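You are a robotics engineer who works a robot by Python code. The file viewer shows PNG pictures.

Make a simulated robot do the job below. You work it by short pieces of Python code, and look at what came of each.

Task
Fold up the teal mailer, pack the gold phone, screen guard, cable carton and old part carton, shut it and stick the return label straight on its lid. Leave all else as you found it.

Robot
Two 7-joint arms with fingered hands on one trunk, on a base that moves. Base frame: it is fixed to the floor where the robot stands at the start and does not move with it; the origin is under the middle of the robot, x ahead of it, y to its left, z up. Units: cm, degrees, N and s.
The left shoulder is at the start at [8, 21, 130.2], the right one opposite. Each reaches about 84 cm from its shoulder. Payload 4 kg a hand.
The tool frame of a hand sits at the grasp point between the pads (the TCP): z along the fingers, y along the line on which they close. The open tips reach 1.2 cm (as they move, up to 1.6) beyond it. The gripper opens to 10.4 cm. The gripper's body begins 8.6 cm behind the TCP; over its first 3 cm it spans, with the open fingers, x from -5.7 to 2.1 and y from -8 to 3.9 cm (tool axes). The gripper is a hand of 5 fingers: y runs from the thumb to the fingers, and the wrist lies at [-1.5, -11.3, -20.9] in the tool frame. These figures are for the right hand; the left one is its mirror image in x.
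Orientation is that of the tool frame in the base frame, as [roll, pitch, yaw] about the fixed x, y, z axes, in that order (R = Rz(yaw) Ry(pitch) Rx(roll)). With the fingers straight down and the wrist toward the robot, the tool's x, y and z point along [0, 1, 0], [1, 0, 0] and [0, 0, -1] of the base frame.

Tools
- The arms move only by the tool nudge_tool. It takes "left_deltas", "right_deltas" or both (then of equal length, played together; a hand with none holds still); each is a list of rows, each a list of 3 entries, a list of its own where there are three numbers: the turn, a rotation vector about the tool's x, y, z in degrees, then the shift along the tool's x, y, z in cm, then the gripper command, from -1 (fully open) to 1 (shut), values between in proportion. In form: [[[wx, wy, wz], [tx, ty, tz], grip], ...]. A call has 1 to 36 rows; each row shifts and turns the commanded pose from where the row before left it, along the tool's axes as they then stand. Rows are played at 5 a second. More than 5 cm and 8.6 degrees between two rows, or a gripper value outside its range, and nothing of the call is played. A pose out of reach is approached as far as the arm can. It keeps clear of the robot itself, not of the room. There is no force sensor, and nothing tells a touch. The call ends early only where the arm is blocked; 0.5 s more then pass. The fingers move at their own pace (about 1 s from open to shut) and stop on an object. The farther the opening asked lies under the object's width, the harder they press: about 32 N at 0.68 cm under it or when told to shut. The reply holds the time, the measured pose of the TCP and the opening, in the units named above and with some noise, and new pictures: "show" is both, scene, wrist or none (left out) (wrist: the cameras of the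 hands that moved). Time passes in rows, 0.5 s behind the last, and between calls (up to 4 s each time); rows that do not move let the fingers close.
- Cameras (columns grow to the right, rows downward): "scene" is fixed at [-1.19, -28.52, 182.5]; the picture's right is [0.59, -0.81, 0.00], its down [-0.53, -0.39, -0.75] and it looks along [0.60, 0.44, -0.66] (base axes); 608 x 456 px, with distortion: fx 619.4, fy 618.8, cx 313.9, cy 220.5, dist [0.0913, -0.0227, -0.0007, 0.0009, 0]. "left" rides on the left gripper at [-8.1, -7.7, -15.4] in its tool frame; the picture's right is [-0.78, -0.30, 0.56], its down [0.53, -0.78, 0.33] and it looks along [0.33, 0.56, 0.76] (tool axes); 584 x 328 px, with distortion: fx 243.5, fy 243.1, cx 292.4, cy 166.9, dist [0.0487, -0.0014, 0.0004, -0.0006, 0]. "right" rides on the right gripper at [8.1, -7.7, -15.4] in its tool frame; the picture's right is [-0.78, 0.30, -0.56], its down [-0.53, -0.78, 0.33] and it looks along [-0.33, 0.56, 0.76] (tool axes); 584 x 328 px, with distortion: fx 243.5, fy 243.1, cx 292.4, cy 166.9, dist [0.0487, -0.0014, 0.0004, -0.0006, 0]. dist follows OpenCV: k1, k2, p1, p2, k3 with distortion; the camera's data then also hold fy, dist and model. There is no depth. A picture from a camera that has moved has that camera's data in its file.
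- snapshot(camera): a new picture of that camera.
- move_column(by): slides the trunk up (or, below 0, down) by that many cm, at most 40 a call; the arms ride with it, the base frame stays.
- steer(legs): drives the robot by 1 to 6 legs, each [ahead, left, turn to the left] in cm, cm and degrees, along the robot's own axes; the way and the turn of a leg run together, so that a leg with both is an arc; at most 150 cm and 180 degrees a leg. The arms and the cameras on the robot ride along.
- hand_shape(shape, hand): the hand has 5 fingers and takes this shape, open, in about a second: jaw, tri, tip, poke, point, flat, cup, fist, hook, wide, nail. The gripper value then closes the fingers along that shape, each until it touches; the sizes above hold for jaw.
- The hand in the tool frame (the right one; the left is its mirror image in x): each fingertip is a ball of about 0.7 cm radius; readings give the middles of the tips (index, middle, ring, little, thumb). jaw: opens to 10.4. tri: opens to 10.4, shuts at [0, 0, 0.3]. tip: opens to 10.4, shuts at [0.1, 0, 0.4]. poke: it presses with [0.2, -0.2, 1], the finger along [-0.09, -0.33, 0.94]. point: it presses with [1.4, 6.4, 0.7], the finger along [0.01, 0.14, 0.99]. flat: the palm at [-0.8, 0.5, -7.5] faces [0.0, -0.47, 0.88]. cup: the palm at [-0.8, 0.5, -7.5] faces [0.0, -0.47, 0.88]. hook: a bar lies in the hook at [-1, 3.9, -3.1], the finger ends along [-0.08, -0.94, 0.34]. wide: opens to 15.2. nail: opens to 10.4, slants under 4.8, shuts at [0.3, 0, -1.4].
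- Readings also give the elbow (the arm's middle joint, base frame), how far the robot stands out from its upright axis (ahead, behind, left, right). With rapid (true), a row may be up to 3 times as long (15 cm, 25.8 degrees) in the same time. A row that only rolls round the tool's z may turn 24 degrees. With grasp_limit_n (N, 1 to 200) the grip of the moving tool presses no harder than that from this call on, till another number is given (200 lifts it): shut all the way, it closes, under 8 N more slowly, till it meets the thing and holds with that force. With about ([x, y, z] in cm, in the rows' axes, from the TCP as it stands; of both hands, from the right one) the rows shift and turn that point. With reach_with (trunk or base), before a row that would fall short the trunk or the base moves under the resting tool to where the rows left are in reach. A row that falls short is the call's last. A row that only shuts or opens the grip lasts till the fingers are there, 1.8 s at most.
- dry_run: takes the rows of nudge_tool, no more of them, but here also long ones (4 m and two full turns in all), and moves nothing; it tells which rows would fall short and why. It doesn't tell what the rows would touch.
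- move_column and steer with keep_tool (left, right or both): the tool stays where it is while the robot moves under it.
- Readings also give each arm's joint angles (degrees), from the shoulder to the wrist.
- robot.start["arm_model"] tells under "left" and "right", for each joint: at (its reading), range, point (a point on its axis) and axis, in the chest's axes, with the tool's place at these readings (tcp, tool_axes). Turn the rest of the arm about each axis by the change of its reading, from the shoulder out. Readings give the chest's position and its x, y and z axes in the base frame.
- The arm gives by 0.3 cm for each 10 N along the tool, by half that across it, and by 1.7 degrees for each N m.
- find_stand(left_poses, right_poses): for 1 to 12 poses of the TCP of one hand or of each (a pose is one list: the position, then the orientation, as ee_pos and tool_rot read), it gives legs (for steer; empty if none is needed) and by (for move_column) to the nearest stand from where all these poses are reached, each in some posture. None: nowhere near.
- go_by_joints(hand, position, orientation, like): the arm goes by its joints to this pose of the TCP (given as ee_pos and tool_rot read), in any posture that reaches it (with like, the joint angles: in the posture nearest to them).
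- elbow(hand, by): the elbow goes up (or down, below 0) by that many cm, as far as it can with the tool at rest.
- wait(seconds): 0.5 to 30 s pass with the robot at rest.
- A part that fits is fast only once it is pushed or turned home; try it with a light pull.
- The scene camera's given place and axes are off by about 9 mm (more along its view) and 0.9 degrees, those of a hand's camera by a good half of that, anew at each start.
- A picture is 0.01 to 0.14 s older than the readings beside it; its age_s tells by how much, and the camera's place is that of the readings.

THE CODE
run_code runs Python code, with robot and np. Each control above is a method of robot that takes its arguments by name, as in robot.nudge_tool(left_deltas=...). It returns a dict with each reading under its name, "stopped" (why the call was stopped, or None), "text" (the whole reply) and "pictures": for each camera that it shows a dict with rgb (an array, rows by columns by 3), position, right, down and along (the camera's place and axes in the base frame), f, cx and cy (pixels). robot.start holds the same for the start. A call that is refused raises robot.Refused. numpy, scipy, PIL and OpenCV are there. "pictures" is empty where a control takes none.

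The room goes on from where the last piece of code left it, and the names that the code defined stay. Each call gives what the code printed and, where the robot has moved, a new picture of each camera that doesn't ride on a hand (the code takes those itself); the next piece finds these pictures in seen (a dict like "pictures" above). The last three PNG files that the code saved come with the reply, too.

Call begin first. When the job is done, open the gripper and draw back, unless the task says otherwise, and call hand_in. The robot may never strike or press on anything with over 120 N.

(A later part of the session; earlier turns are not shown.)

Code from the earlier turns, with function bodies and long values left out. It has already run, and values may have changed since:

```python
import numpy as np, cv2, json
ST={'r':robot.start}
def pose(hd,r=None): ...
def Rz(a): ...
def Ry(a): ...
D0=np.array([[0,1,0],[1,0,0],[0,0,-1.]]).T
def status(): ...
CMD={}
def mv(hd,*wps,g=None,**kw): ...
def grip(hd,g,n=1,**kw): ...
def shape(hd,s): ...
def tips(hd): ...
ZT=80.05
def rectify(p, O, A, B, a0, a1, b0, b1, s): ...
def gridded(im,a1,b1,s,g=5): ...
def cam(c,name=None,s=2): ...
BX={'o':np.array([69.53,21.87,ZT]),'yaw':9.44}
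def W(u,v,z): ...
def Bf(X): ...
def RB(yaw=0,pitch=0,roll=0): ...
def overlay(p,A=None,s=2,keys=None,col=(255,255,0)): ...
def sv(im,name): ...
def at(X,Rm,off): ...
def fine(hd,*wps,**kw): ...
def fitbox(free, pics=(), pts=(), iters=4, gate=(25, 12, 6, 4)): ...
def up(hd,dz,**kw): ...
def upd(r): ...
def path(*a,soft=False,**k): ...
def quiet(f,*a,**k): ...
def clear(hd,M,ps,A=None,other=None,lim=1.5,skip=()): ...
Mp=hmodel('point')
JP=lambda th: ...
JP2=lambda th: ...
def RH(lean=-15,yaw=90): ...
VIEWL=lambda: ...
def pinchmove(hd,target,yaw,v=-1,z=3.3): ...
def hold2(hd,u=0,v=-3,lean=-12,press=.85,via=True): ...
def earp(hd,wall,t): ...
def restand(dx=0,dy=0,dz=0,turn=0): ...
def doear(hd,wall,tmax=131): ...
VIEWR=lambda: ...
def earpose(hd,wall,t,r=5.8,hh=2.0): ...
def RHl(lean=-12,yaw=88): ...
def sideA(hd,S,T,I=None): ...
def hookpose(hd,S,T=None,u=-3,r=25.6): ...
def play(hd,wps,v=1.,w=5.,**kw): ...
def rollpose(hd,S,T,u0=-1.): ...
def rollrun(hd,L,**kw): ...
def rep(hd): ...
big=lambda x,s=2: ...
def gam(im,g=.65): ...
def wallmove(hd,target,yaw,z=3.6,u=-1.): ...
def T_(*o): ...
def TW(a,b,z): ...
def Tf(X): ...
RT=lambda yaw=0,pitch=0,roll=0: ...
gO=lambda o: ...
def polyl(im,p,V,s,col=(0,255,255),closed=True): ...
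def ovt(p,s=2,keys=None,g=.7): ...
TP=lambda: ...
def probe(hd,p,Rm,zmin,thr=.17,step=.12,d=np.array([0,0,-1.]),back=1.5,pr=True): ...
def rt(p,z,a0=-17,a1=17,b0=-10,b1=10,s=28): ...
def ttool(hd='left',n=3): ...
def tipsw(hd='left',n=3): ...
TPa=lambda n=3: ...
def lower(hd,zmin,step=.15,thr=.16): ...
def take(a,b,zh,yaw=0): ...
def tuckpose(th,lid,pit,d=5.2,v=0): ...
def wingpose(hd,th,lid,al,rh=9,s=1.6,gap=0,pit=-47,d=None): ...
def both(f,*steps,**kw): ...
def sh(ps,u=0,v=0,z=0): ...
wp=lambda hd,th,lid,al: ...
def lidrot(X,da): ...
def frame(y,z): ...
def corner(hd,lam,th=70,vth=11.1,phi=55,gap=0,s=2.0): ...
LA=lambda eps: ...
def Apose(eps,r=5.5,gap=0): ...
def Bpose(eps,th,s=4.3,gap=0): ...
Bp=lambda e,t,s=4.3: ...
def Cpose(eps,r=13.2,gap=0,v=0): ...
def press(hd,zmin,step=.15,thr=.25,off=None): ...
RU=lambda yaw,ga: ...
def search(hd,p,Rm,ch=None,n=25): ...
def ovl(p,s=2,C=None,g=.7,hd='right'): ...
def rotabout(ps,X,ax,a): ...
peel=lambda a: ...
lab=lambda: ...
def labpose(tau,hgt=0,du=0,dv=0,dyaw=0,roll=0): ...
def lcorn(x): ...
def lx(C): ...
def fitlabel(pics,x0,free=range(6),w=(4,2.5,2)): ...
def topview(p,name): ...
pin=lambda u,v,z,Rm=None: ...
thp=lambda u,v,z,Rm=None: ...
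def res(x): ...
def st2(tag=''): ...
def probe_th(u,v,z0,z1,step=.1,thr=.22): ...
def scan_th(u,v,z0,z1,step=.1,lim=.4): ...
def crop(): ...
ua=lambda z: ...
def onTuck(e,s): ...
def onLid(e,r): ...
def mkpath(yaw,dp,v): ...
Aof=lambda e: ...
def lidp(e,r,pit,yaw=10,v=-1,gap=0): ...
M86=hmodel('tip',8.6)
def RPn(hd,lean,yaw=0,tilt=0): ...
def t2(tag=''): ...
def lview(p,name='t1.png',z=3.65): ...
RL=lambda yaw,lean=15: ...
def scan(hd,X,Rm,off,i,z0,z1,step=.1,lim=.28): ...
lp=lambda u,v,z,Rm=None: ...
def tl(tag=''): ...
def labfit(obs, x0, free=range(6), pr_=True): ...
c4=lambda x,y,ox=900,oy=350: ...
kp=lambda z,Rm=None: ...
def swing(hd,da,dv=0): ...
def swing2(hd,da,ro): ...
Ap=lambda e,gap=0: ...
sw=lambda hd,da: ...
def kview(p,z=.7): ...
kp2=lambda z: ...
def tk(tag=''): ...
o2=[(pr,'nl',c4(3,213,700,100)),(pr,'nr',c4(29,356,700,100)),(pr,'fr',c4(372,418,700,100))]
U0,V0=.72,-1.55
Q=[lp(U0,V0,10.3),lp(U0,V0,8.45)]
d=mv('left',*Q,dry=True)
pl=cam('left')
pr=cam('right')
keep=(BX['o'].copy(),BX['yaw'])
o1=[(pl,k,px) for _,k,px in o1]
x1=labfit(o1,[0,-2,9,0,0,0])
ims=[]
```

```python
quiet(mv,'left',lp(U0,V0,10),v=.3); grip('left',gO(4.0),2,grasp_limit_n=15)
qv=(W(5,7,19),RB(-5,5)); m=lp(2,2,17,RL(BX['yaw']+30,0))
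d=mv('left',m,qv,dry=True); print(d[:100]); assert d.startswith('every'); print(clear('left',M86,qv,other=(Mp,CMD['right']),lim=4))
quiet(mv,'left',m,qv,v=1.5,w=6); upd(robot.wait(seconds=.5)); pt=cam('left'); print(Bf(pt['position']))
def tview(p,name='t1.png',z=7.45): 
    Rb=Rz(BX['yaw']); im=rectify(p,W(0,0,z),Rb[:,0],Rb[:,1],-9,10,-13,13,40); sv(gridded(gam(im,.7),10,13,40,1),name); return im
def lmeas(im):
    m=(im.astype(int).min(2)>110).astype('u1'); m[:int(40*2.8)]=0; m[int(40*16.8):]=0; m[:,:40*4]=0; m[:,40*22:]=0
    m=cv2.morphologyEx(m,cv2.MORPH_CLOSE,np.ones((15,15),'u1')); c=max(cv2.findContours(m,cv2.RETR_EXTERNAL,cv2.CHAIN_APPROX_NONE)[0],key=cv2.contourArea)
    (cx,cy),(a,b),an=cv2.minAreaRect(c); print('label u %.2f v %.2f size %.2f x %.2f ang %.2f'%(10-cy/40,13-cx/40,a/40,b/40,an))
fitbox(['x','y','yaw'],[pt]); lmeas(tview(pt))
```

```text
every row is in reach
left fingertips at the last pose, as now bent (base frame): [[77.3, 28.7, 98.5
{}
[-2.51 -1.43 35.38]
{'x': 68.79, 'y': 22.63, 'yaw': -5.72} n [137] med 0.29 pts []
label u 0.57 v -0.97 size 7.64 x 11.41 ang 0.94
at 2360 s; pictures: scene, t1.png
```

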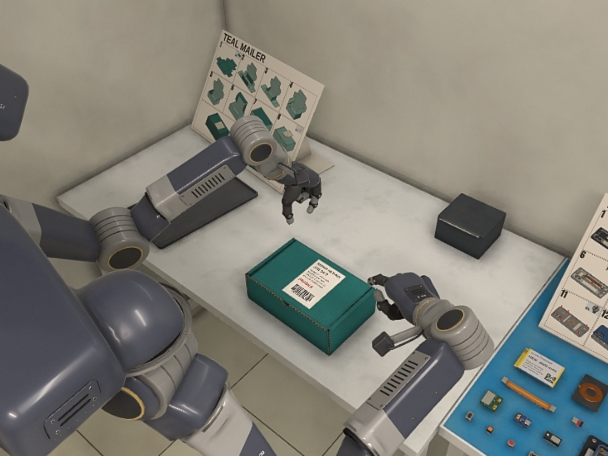

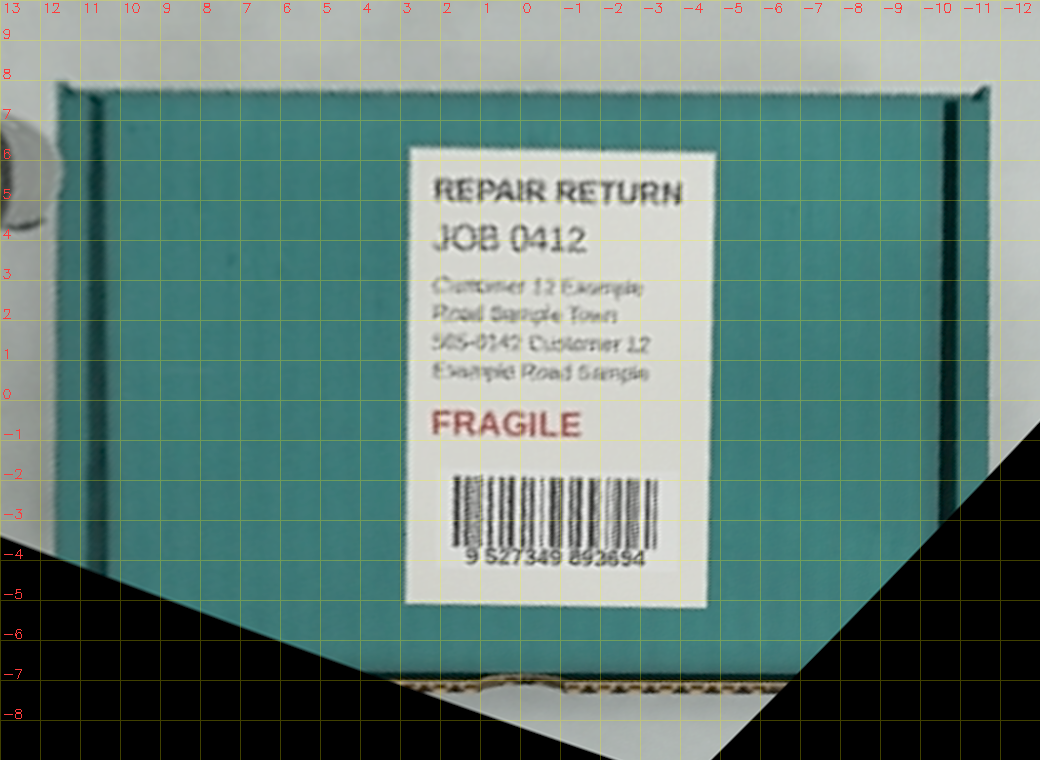

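```python
BX['o'][:2]=[68.88,22.72]; BX['yaw']=-5.95
grip('left',gO(9.0),2,grasp_limit_n=15); RN=RL(BX['yaw'],4); IOL=np.array([0,5.2,.4])
np_=lambda v,z,u=.5: at(W(u,v,z),RN,IOL)
Q=[lp(1,7,16,RL(BX['yaw']+30,0)),np_(4.1,11),np_(4.1,8.7)]
d=mv('left',*Q,np_(4.1,8),np_(2.2,8),dry=True); print(d[:200]); assert d.startswith('every')
quiet(mv,'left',*Q[:2],v=1.5,w=6); quiet(fine,'left',Q[2],v=.6); tl(); print(np.round(ttool('left')[[0,4]],2))
log=[]
for z in np.arange(8.6,7.7,-.08):
    quiet(mv,'left',np_(4.1,z)); t=tips('left'); log.append([z,t[0][2]-ZT,pose('left')[0][2]-CMD['left'][0][2]])
    if len(log)>4 and np.mean([l[2] for l in log[-2:]])-np.mean([l[2] for l in log[:3]])>.11: break
print(np.round(log,2).T); zc=z
p=cam('left'); pr=cam('right'); sv(gam(big(pr,4),.7)[100:900,500:1300],'r.png'); sv(gam(big(p,4),.7)[350:1312,900:1700],'c.png')
```

```text
every row is in reach
left fingertips at the last pose, as now bent (base frame): [[69.7, 24.9, 88.1], [70.9, 30.4, 93.2], [72.4, 30.6, 94.1], [73.5, 30.5, 94.9], [70.9, 35.3, 88.2]]
 [[0.58, 4.02, 8.63], [0.57, 14.44, 8.7]] 9.01
[[-0.03  5.17  0.38]
 [ 0.01 -5.25  0.31]]
[[ 8.6   8.52  8.44  8.36  8.28  8.2   8.12]
 [ 8.56  8.41  8.37  8.37  8.3   8.25  8.18]
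 [-0.06 -0.13 -0.09 -0.01  0.    0.03  0.03]]
at 2373 s; pictures: scene, r.png, c.png
```

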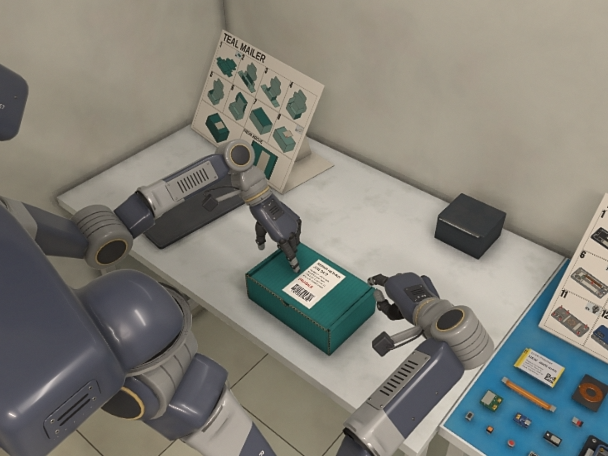

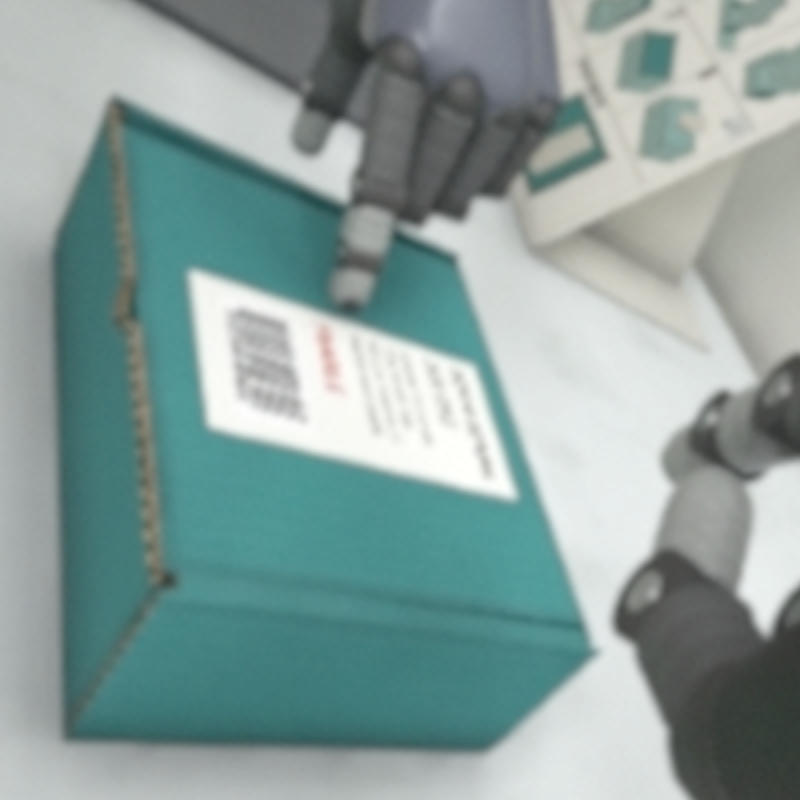

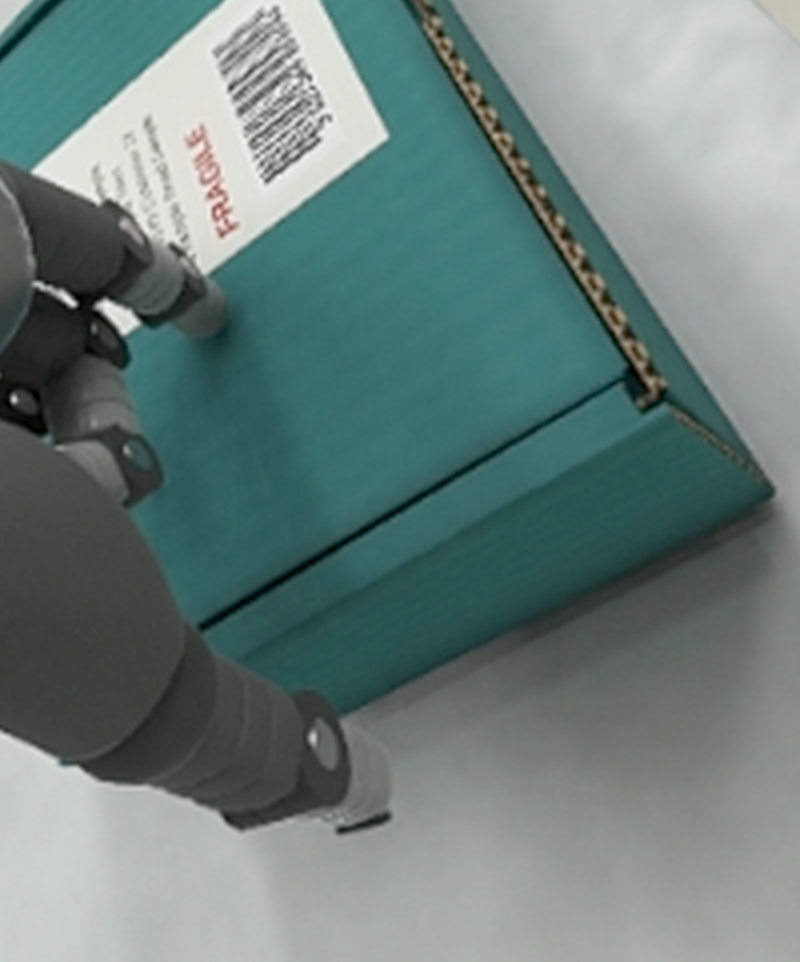

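```python
PR0=cam('right')
def rmeas(tag=''):
    p=cam('right'); q=dict(PR0); q['rgb']=p['rgb']; Rb=Rz(BX['yaw']); im=rectify(q,W(0,0,7.45),Rb[:,0],Rb[:,1],-9,10,-13,13,40); g=im[...,0].astype(float)
    def edge(prof,x0,sgn):
        thr=(np.percentile(prof,10)+np.percentile(prof,90))/2; i=np.nonzero(prof>thr)[0]; return x0+(i[0] if sgn>0 else i[-1])
    row=lambda u:g[int((10-u-.3)*40):int((10-u+.3)*40)].mean(0)
    r=[13-edge(row(u)[int(40*15):int(40*21)],int(40*15),-1)/40 for u in (-4.6,5.0)]
    col=g[:,int(40*16.6):int(40*17.2)].mean(1); n=10-edge(col[int(40*13):int(40*16.6)],int(40*13),-1)/40
    print(tag,'right edge v near/far',np.round(r,2),'near end u %.2f'%n,'tip',np.round(Bf(tips('left')[0]),2)); return im
rmeas('start'); quiet(mv,'left',np_(4.1,8.05),v=.05)
for v in (3.6,3.3,3.0):
    quiet(mv,'left',np_(v,8.05),v=.08); im=rmeas(v)
sv(gridded(gam(im,.7),10,13,40,1),'t1.png')
```

```text
start right edge v near/far [-4.73 -4.55] near end u -5.32 tip [0.42 4.08 8.18]
3.6 right edge v near/far [-4.73 -4.55] near end u -5.32 tip [0.48 3.65 8.13]
3.3 right edge v near/far [-4.8 -4.6] near end u -5.32 tip [0.45 3.5  8.21]
3.0 right edge v near/far [-4.82 -4.65] near end u -5.32 tip [0.36 3.39 8.  ]
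at 2378 s; pictures: scene, t1.png
```

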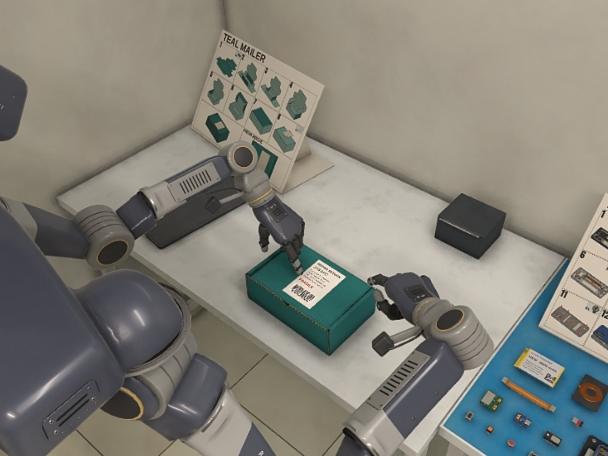

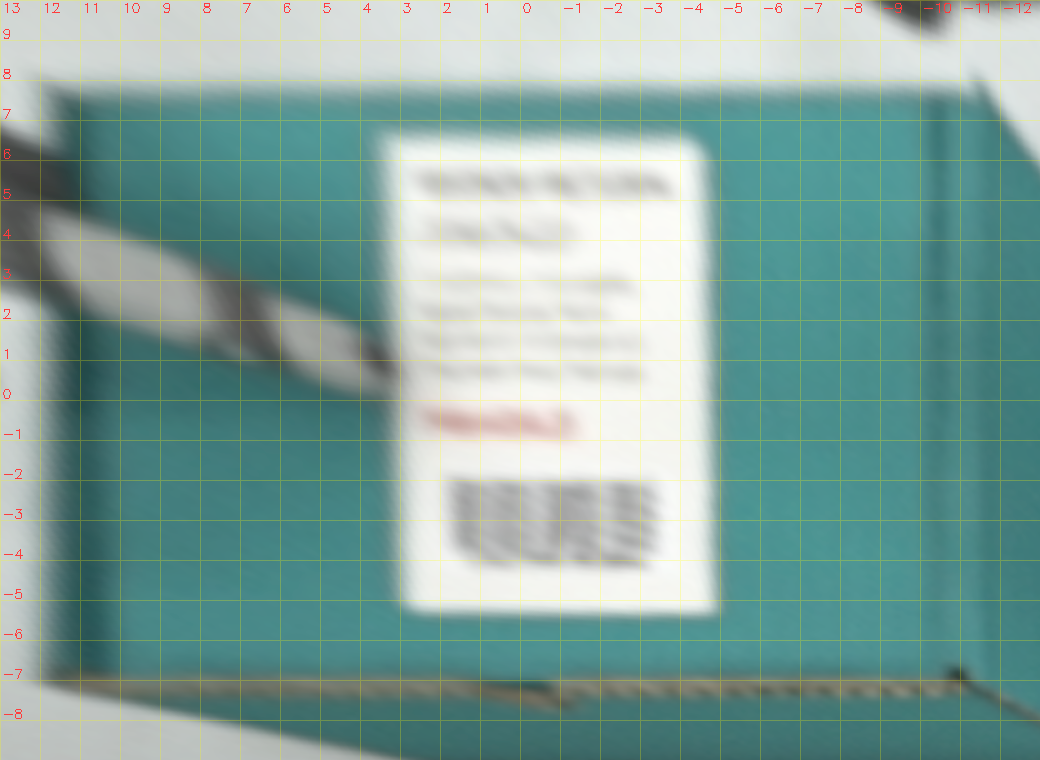

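```python
tl(); print(np.round(ttool('left')[[0,4]],2),np.round(pose('left')[0]-CMD['left'][0],2))
pb=cam('right')
quiet(mv,'left',np_(3.5,8.2),v=.1); quiet(mv,'left',np_(4.2,9.5),v=.3); upd(robot.wait(seconds=.5)); rmeas('after'); pa=cam('right')
def shift(a,b,box):
    y0,y1,x0,x1=box; A=cv2.cvtColor(a['rgb'],cv2.COLOR_RGB2GRAY).astype('f4'); B_=cv2.cvtColor(b['rgb'],cv2.COLOR_RGB2GRAY).astype('f4')
    Wm=np.eye(2,3,dtype='f4'); cv2.findTransformECC(A[y0:y1,x0:x1],B_[y0:y1,x0:x1],Wm,cv2.MOTION_TRANSLATION,(3,100,1e-6)); return np.round(Wm[:,2],2)
for p in (pb,pa): print('label corner',shift(PR0,p,(122,142,168,190)),'far',shift(PR0,p,(140,156,240,258)),'box corner',shift(PR0,p,(160,180,155,175)),'box foot',shift(PR0,p,(200,220,132,152)),'tray',shift(PR0,p,(20,55,150,190)))
sv(np.hstack([gam(big(PR0,4),.7)[100:900,500:1100],gam(big(pa,4),.7)[100:900,500:1100]]),'r.png')
```

```text
[[0.36, 3.39, 8.0], [0.41, 13.6, 8.1]] 9.15
[[ 0.    5.27  0.32]
 [ 0.01 -5.25  0.31]] [ 0.03  0.07 -0.12]
after right edge v near/far [-4.8 -4.6] near end u -5.32 tip [0.54 4.33 9.46]
label corner [0.02 0.5 ] far [0.24 0.47] box corner [0.07 0.09] box foot [0.1  0.01] tray [0.5  0.23]
label corner [-0.07  0.44] far [0.19 0.37] box corner [-0.05 -0.09] box foot [-0.04 -0.04] tray [ 0.02 -0.06]
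at 2384 s; pictures: scene, r.png
```

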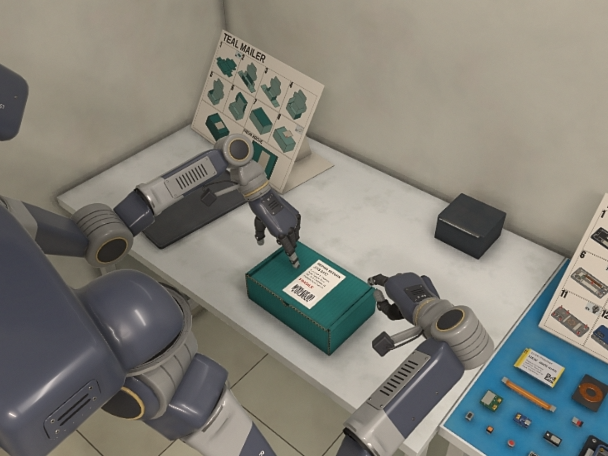

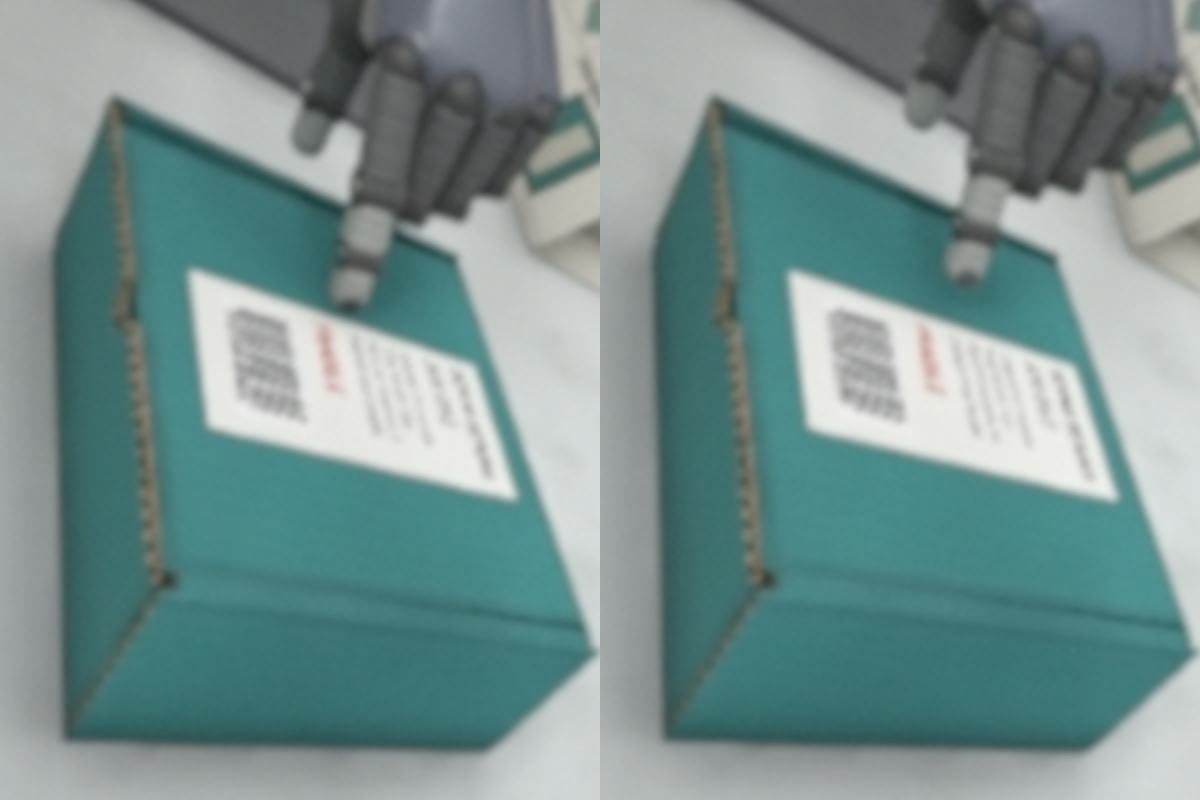

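```python
quiet(mv,'left',np_(3.9,8.5),v=.3); quiet(mv,'left',np_(3.9,8.12),v=.06)
for v in (3.4,3.1,2.8,2.5):
    quiet(mv,'left',np_(v,8.12),v=.08); im=rmeas(v); p=cam('right'); print('   label',shift(PR0,p,(122,142,168,190)),'box',shift(PR0,p,(200,220,132,152)),np.round(pose('left')[0]-CMD['left'][0],2))
sv(gam(big(p,4),.7)[100:900,500:1300],'r.png'); sv(gam(big(cam('left'),4),.7)[350:1012,900:1700],'c.png')
```

```text
3.4 right edge v near/far [-4.8 -4.6] near end u -5.32 tip [0.36 3.48 8.17]
   label [0.01 0.48] box [ 0.09 -0.  ] [-0.02  0.09  0.  ]
3.1 right edge v near/far [-5.07 -4.9 ] near end u -5.22 tip [0.58 3.17 8.2 ]
   label [1.03 2.16] box [1.34 2.13] [0.   0.05 0.01]
2.8 right edge v near/far [-5.43 -5.25] near end u -5.22 tip [0.5  2.95 8.17]
   label [1.27 4.19] box [1.26 4.95] [-0.08  0.14 -0.02]
2.5 right edge v near/far [-5.43 -5.27] near end u -5.22 tip [0.47 2.53 8.19]
   label [1.21 4.15] box [1.13 5.02] [-0.03  0.13 -0.07]
at 2391 s; pictures: scene, r.png, c.png
```

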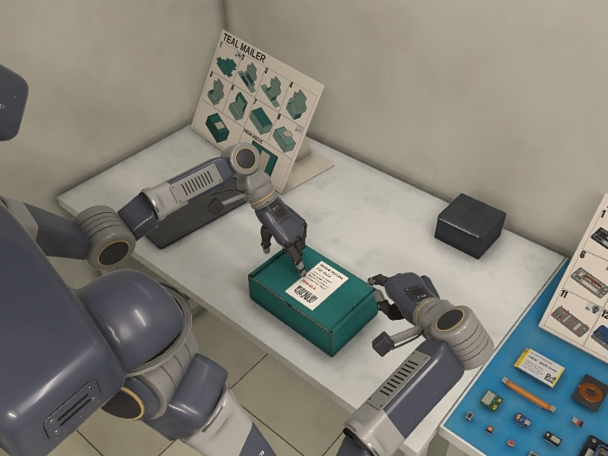

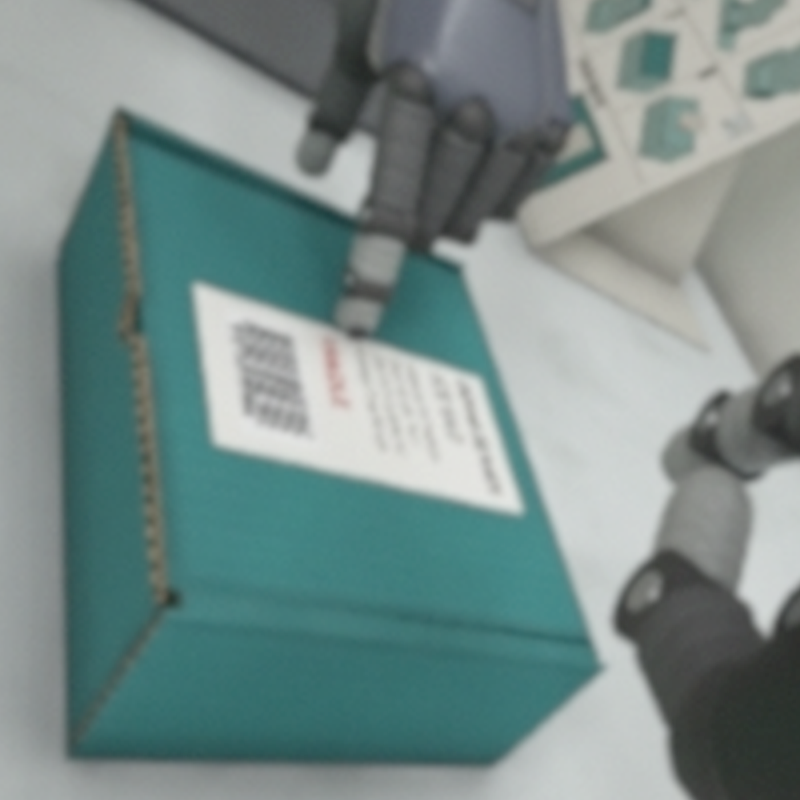

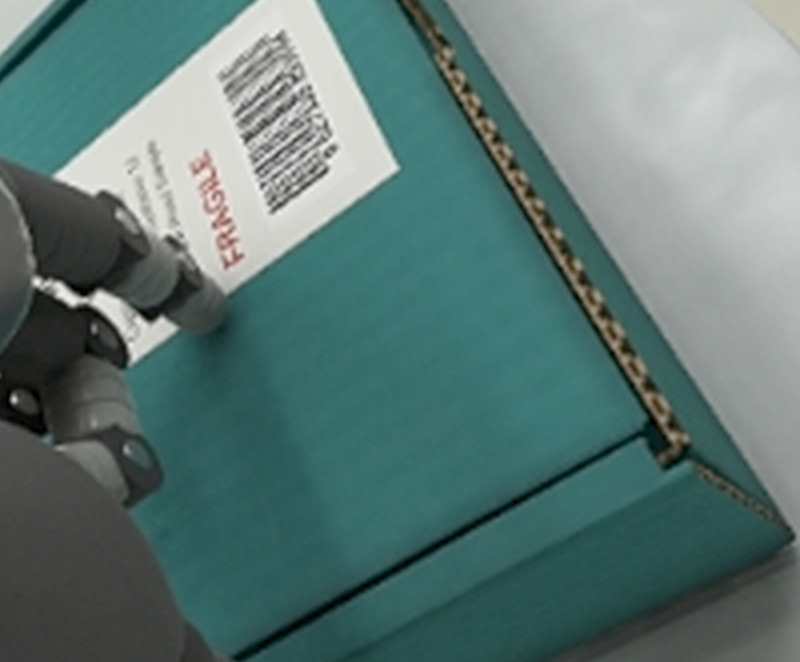

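```python
quiet(mv,'left',np_(2.5,9.5),v=.2); quiet(mv,'left',np_(2.5,13),v=1)
BX['o']=W(.1,-.65,0); pl=cam('left'); pr=cam('right'); fitbox(['x','y','yaw'],[pl,pr]); shape('left','point'); grip('left',-1,1,grasp_limit_n=32)
RPb=RB(-60,-8); zt=lambda u:7.45+.025*u+.78
LU,LV=.55,-1.05
def dab(u,v,dep=.3):
    Q=[pin(u,v,zt(u)+1.0,RPb),pin(u,v,zt(u)+.1,RPb),pin(u,v,zt(u)-dep,RPb)]
    d=mv('left',*Q,dry=True); assert d.startswith('every'),d
    quiet(mv,'left',Q[0],v=1); quiet(mv,'left',Q[1],v=.3); e0=pose('left')[0][2]-CMD['left'][0][2]
    quiet(mv,'left',Q[2],v=.06); upd(robot.wait(seconds=1)); e=pose('left')[0][2]-CMD['left'][0][2]; t=Bf(tips('left')[0])
    p=cam('right'); print((round(u,1),round(v,1)),'tip',np.round(t,2),'give %.2f'%(e-e0))
    quiet(mv,'left',Q[1],v=.1); quiet(mv,'left',Q[0],v=.4); return p
quiet(fine,'left',pin(LU,LV,11,RPb),v=1.2,w=5)
p=dab(LU,LV,.25); p2=cam('right')
sv(np.hstack([gam(big(p,4),.7)[100:900,500:1100],gam(big(p2,4),.7)[100:900,500:1100]]),'r.png')
```

```text
{'x': 68.94, 'y': 21.99, 'yaw': -5.9} n [77, 143] med 0.61 pts []
(0.6, -1.1) tip [ 0.48 -0.94  8.02] give -0.05
at 2406 s; pictures: scene, r.png
```

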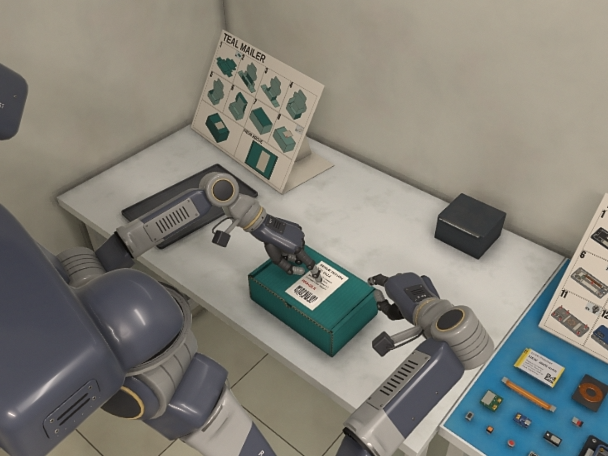

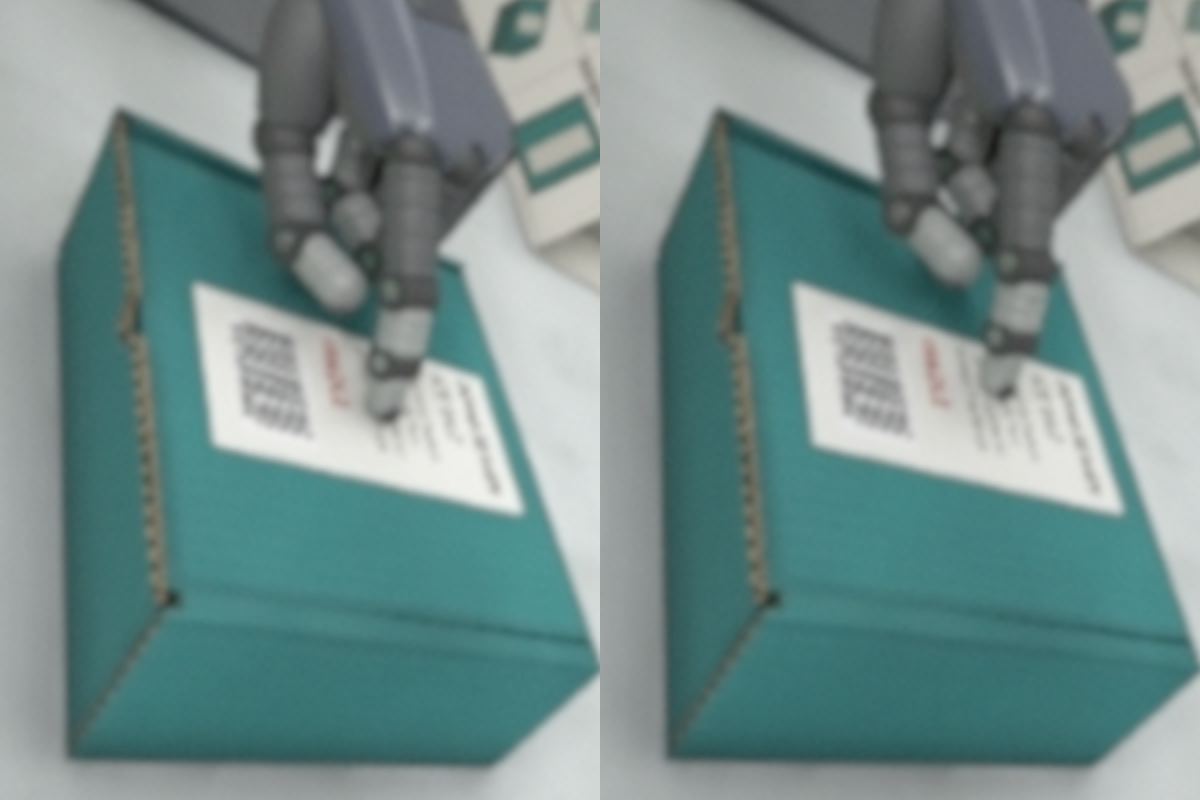

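```python
def ez(n=3): return np.mean([(upd(robot.wait(seconds=.5)),pose('left')[0][2]-CMD['left'][0][2])[1] for i in range(n)])
def dab(u,v,dep=.45):
    Q=[pin(u,v,zt(u)+1.0,RPb),pin(u,v,zt(u)+.15,RPb),pin(u,v,zt(u)-dep,RPb)]
    d=mv('left',*Q,dry=True); assert d.startswith('every'),d
    quiet(mv,'left',Q[0],v=1); quiet(mv,'left',Q[1],v=.3); e0=ez(2)
    quiet(mv,'left',Q[2],v=.06); e=ez(); t=Bf(tips('left')[0])
    p=cam('right'); print((round(u,1),round(v,1)),'tip',np.round(t,2),'give %.2f'%(e-e0))
    quiet(mv,'left',Q[1],v=.1); quiet(mv,'left',Q[0],v=.4); return p
p=dab(LU,LV,.5); p2=cam('right')
sv(np.hstack([gam(big(p,4),.7)[100:900,500:1100],gam(big(p2,4),.7)[100:900,500:1100]]),'r.png')
```

```text
(0.6, -1.1) tip [ 0.58 -1.15  8.08] give 0.17
at 2415 s; pictures: scene, r.png
```

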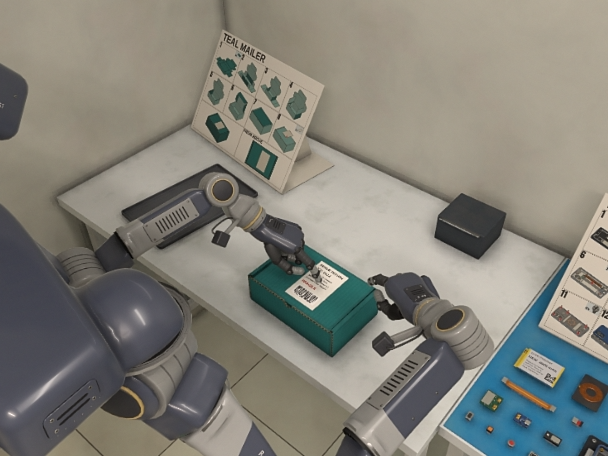

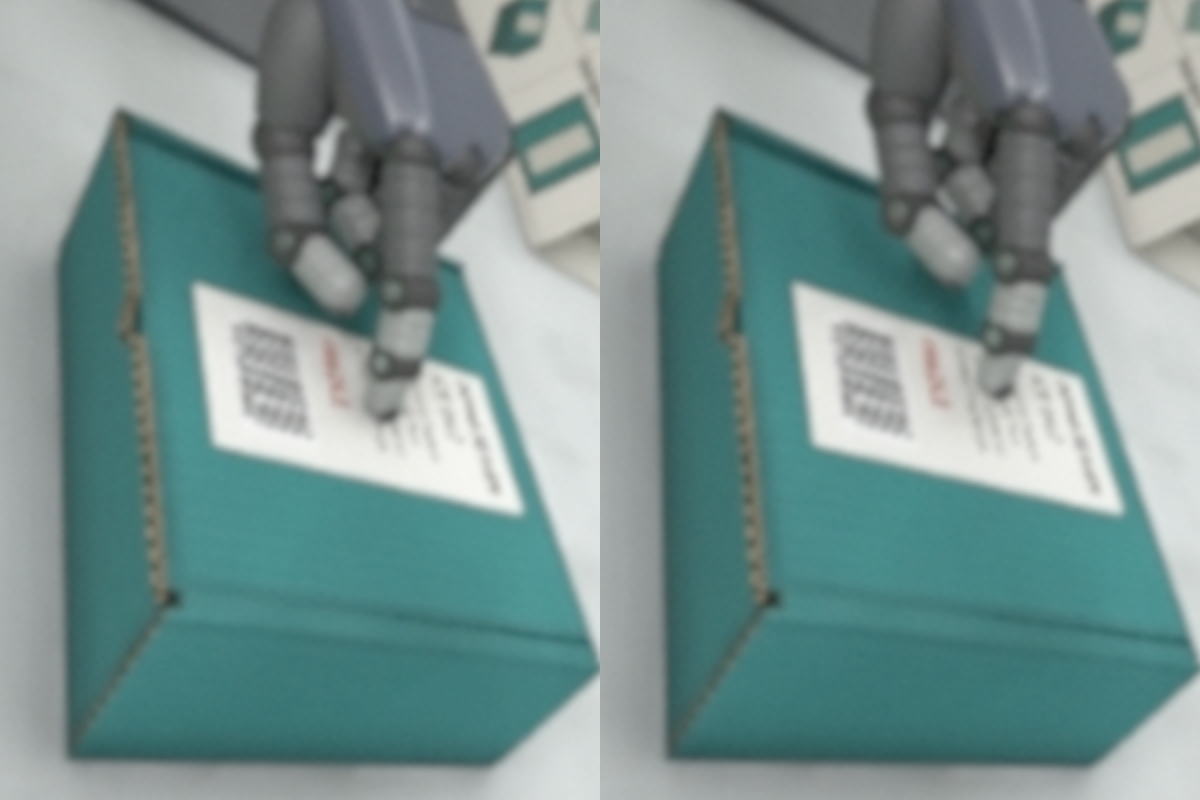

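```python
pts_=[(-4.4,2.6),(-4.4,0),(-4.4,-2.6),(0,-2.6),(4.4,-2.6),(4.4,0),(4.4,2.6),(0,2.6)]
for du,dv in pts_:
    p=dab(LU+du,LV+dv,.5 if du<=0 else .45)
    g=p['rgb'][100:160,170:260].astype(int).min(2); n=int((g>150).sum()); print('   white px',n)
    assert n>900
p2=cam('right'); sv(gam(big(p2,4),.7)[100:900,500:1300],'r.png')
```

```text
(-3.9, 1.6) tip [-3.82  1.65  7.93] give 0.13
   white px 2635
(-3.9, -1.1) tip [-3.82 -1.01  7.95] give 0.15
   white px 2358
(-3.9, -3.7) tip [-3.88 -3.7   7.95] give 0.17
   white px 1906
(0.6, -3.7) tip [ 0.44 -3.71  7.95] give 0.06
   white px 1830
(5.0, -3.7) tip [ 4.77 -3.63  8.15] give 0.12
   white px 1493
(5.0, -1.1) tip [ 4.6  -0.9   8.07] give 0.11
   white px 2215
(5.0, 1.6) tip [4.77 1.63 8.25] give 0.25
   white px 2413
(0.6, 1.6) tip [0.38 1.66 8.1 ] give 0.30
   white px 2460
at 2493 s; pictures: scene, r.png
```

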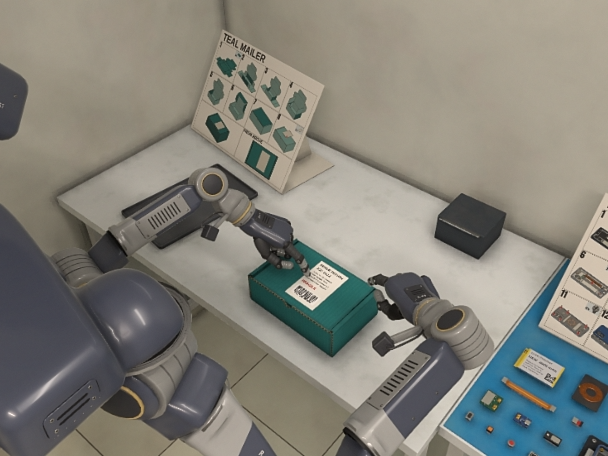

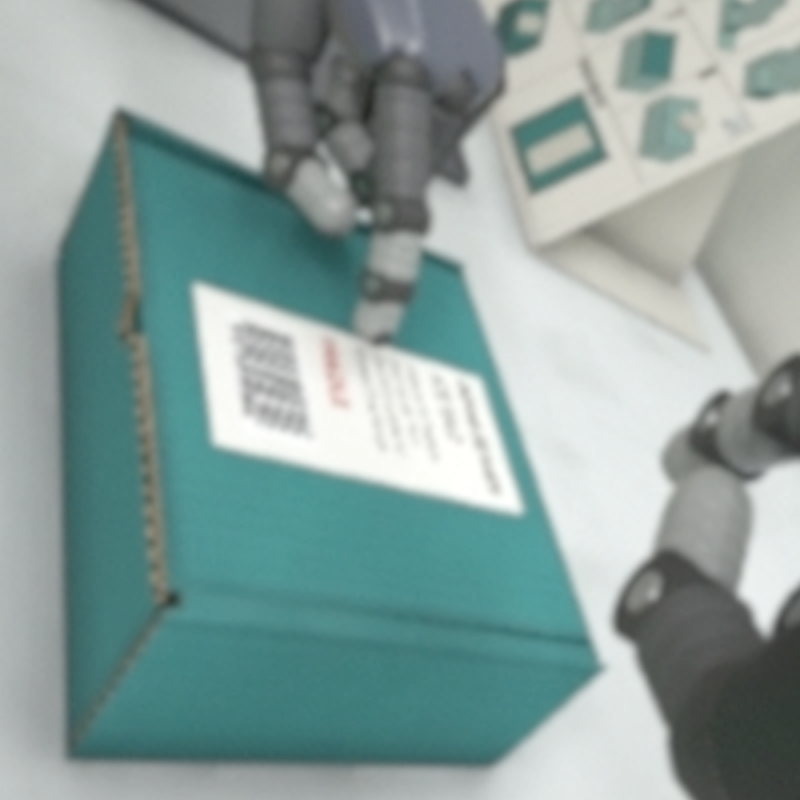

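```python
quiet(up,'left',6,v=1); qv=(W(5,9,19),RB(-5,5)); d=mv('left',qv,dry=True); assert d.startswith('every'),d
quiet(mv,'left',qv,v=1.5,w=6); upd(robot.wait(seconds=1)); pt=cam('left'); fitbox(['x','y','yaw'],[pt]); lmeas(tview(pt))
wl=[(W(0,22,24),RB(-35,-10)),(np.array([62,58,108.]),Rz(-35)@Ry(-20)@D0)]; wr=[(W(-4,-24,24),RB(50,-20)),(np.array([58,-2,108.]),Rz(35)@Ry(-20)@D0)]
d=path(L=wl,R=wr,dry=True); print(d[:120]); assert d.startswith('every')
quiet(path,L=wl,R=wr,v=2,w=6); shape('left','jaw'); shape('right','jaw'); upd(robot.wait(seconds=10)); status()
p=cam('scene'); s0=robot.start['pictures']['scene']
sv(np.vstack([big(s0,2)[::1,:],big(p,2)]),'s.png'); sv(gam(big(p,6),.7)[1350:2200,1400:2400],'c.png')
```

```text
{'x': 68.95, 'y': 22.13, 'yaw': -6.23} n [144] med 0.50 pts []
label u 0.53 v -1.06 size 7.68 x 11.46 ang 0.52
every row is in reach
left fingertips at the last pose, as now bent (base frame): [[65.7, 53.8, 109.9], [60.1, 60.7, 112
left [61.76, 58.45, 107.48] [160.2, 0.0, 55.2] jaw open 10.27 q [22.6, 35.7, 9.6, 107.1, 47.7, -105.4, -38.1] elb [32.35, 59.06, 98.76]
right [57.83, -1.89, 107.87] [159.6, 0.3, 125.2] jaw open 9.59 q [84.2, 50.4, -50.8, 103.2, 86.6, -81.3, -35.0] elb [18.63, -10.96, 104.34]
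base [9.64, 32.07, 0.5] chest [12.27, 32.09, 124.74] t 2514.1
at 2514 s; pictures: scene, t1.png, s.png, c.png
```

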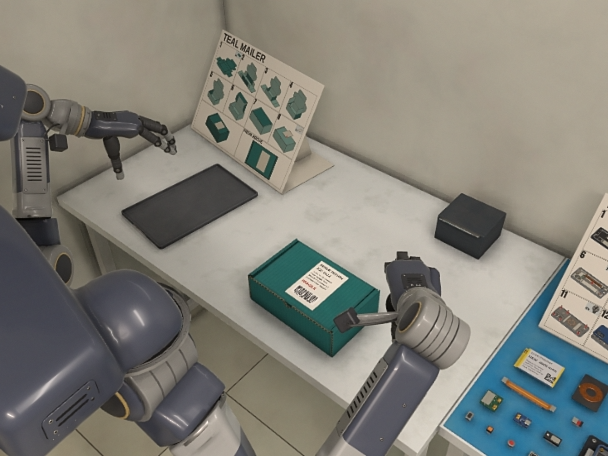

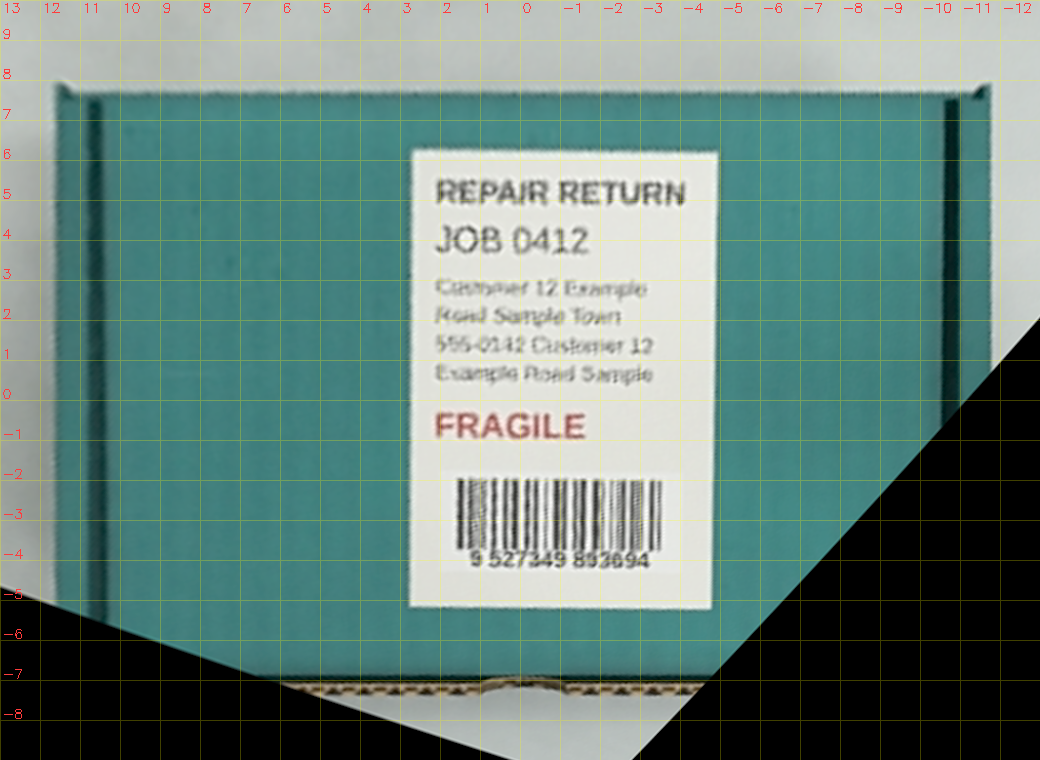

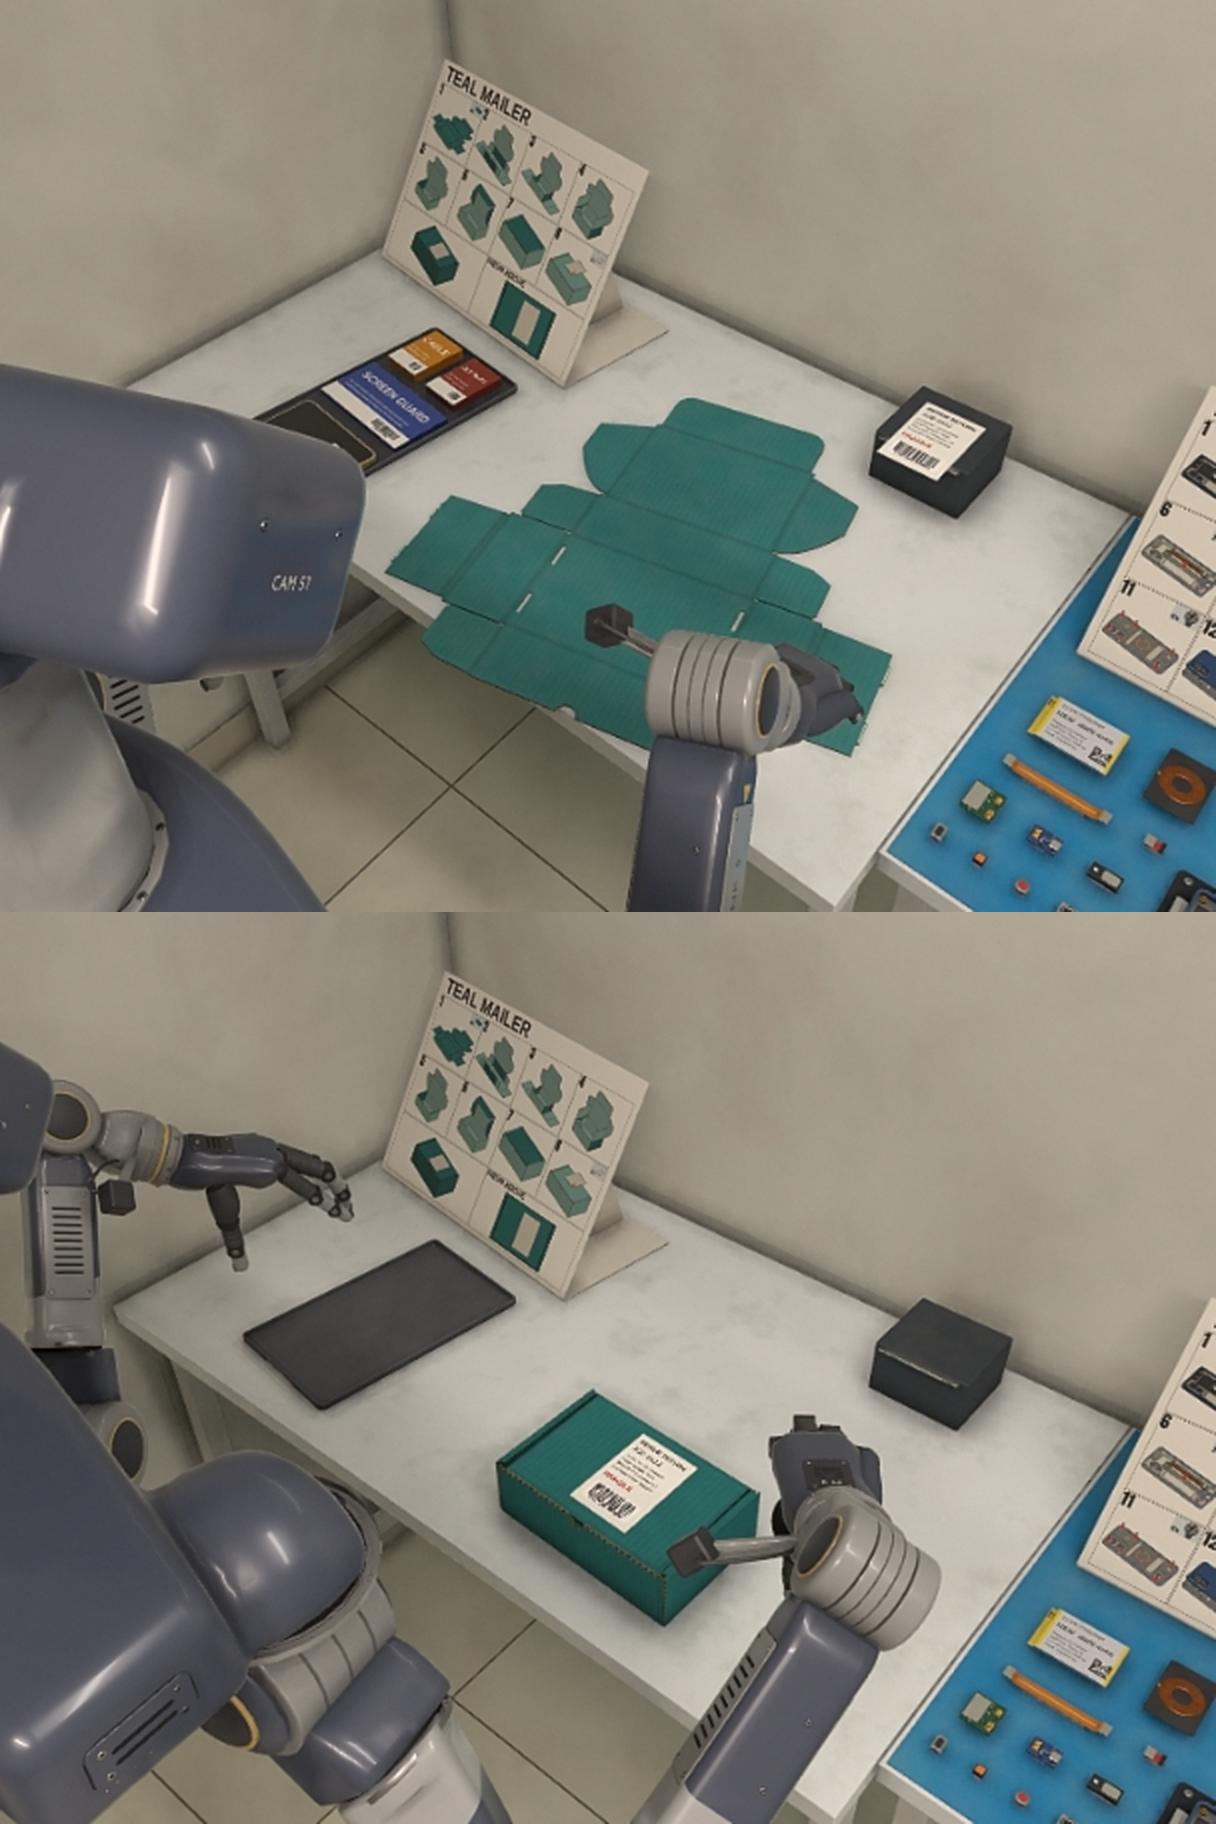

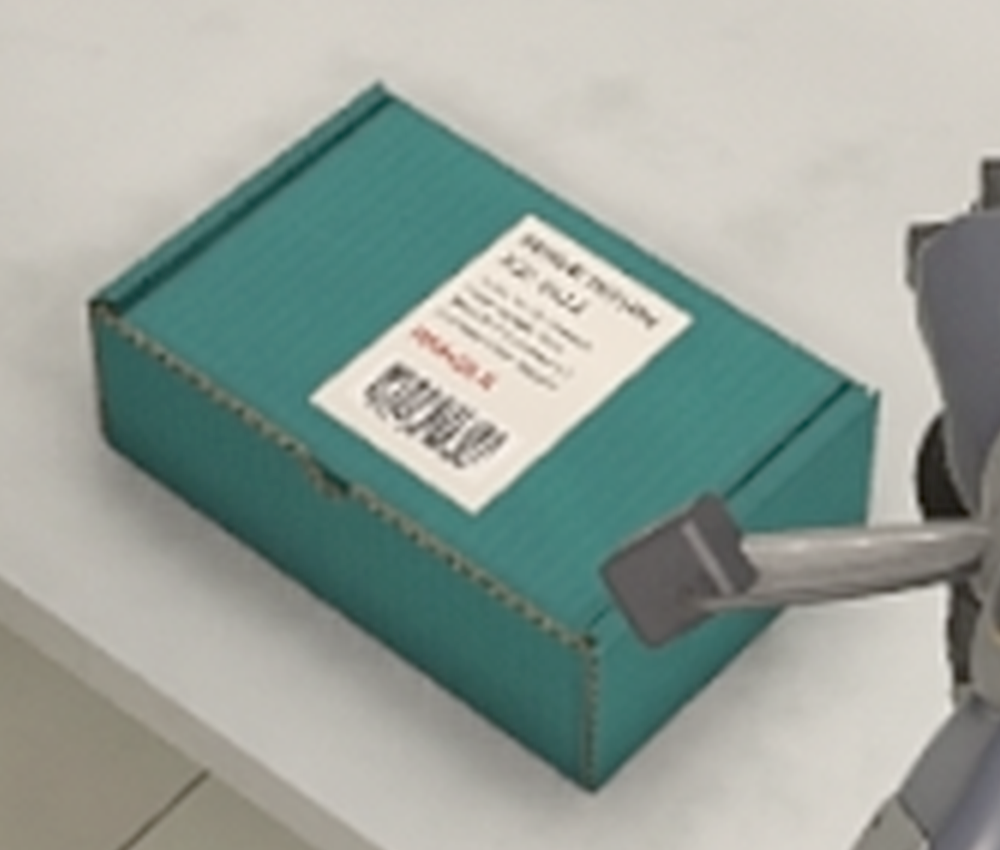

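```python
grip('right',-1,2,grasp_limit_n=32); upd(robot.wait(seconds=2)); status()
```

```text
left [61.76, 58.45, 107.48] [160.2, 0.0, 55.2] jaw open 10.27 q [22.6, 35.7, 9.6, 107.1, 47.7, -105.4, -38.1] elb [32.35, 59.06, 98.76]
right [57.83, -1.89, 107.87] [159.6, 0.3, 125.2] jaw open 9.59 q [84.2, 50.4, -50.8, 103.2, 86.6, -81.3, -35.0] elb [18.63, -10.96, 104.34]
base [9.64, 32.07, 0.5] chest [12.27, 32.09, 124.74] t 2518.9
at 2519 s; pictures: scene
```

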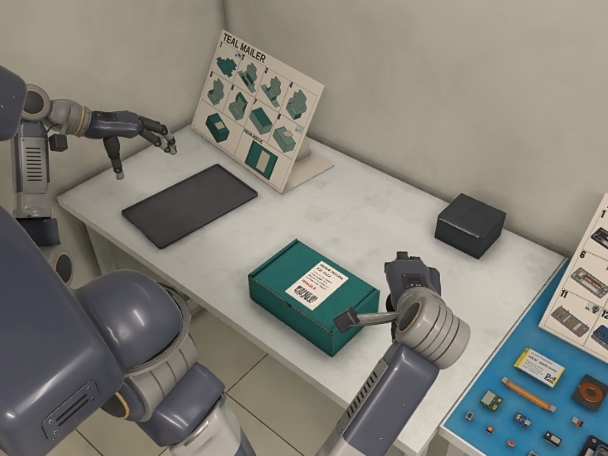

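Request:
hand_in()

```text
Handed in.
```

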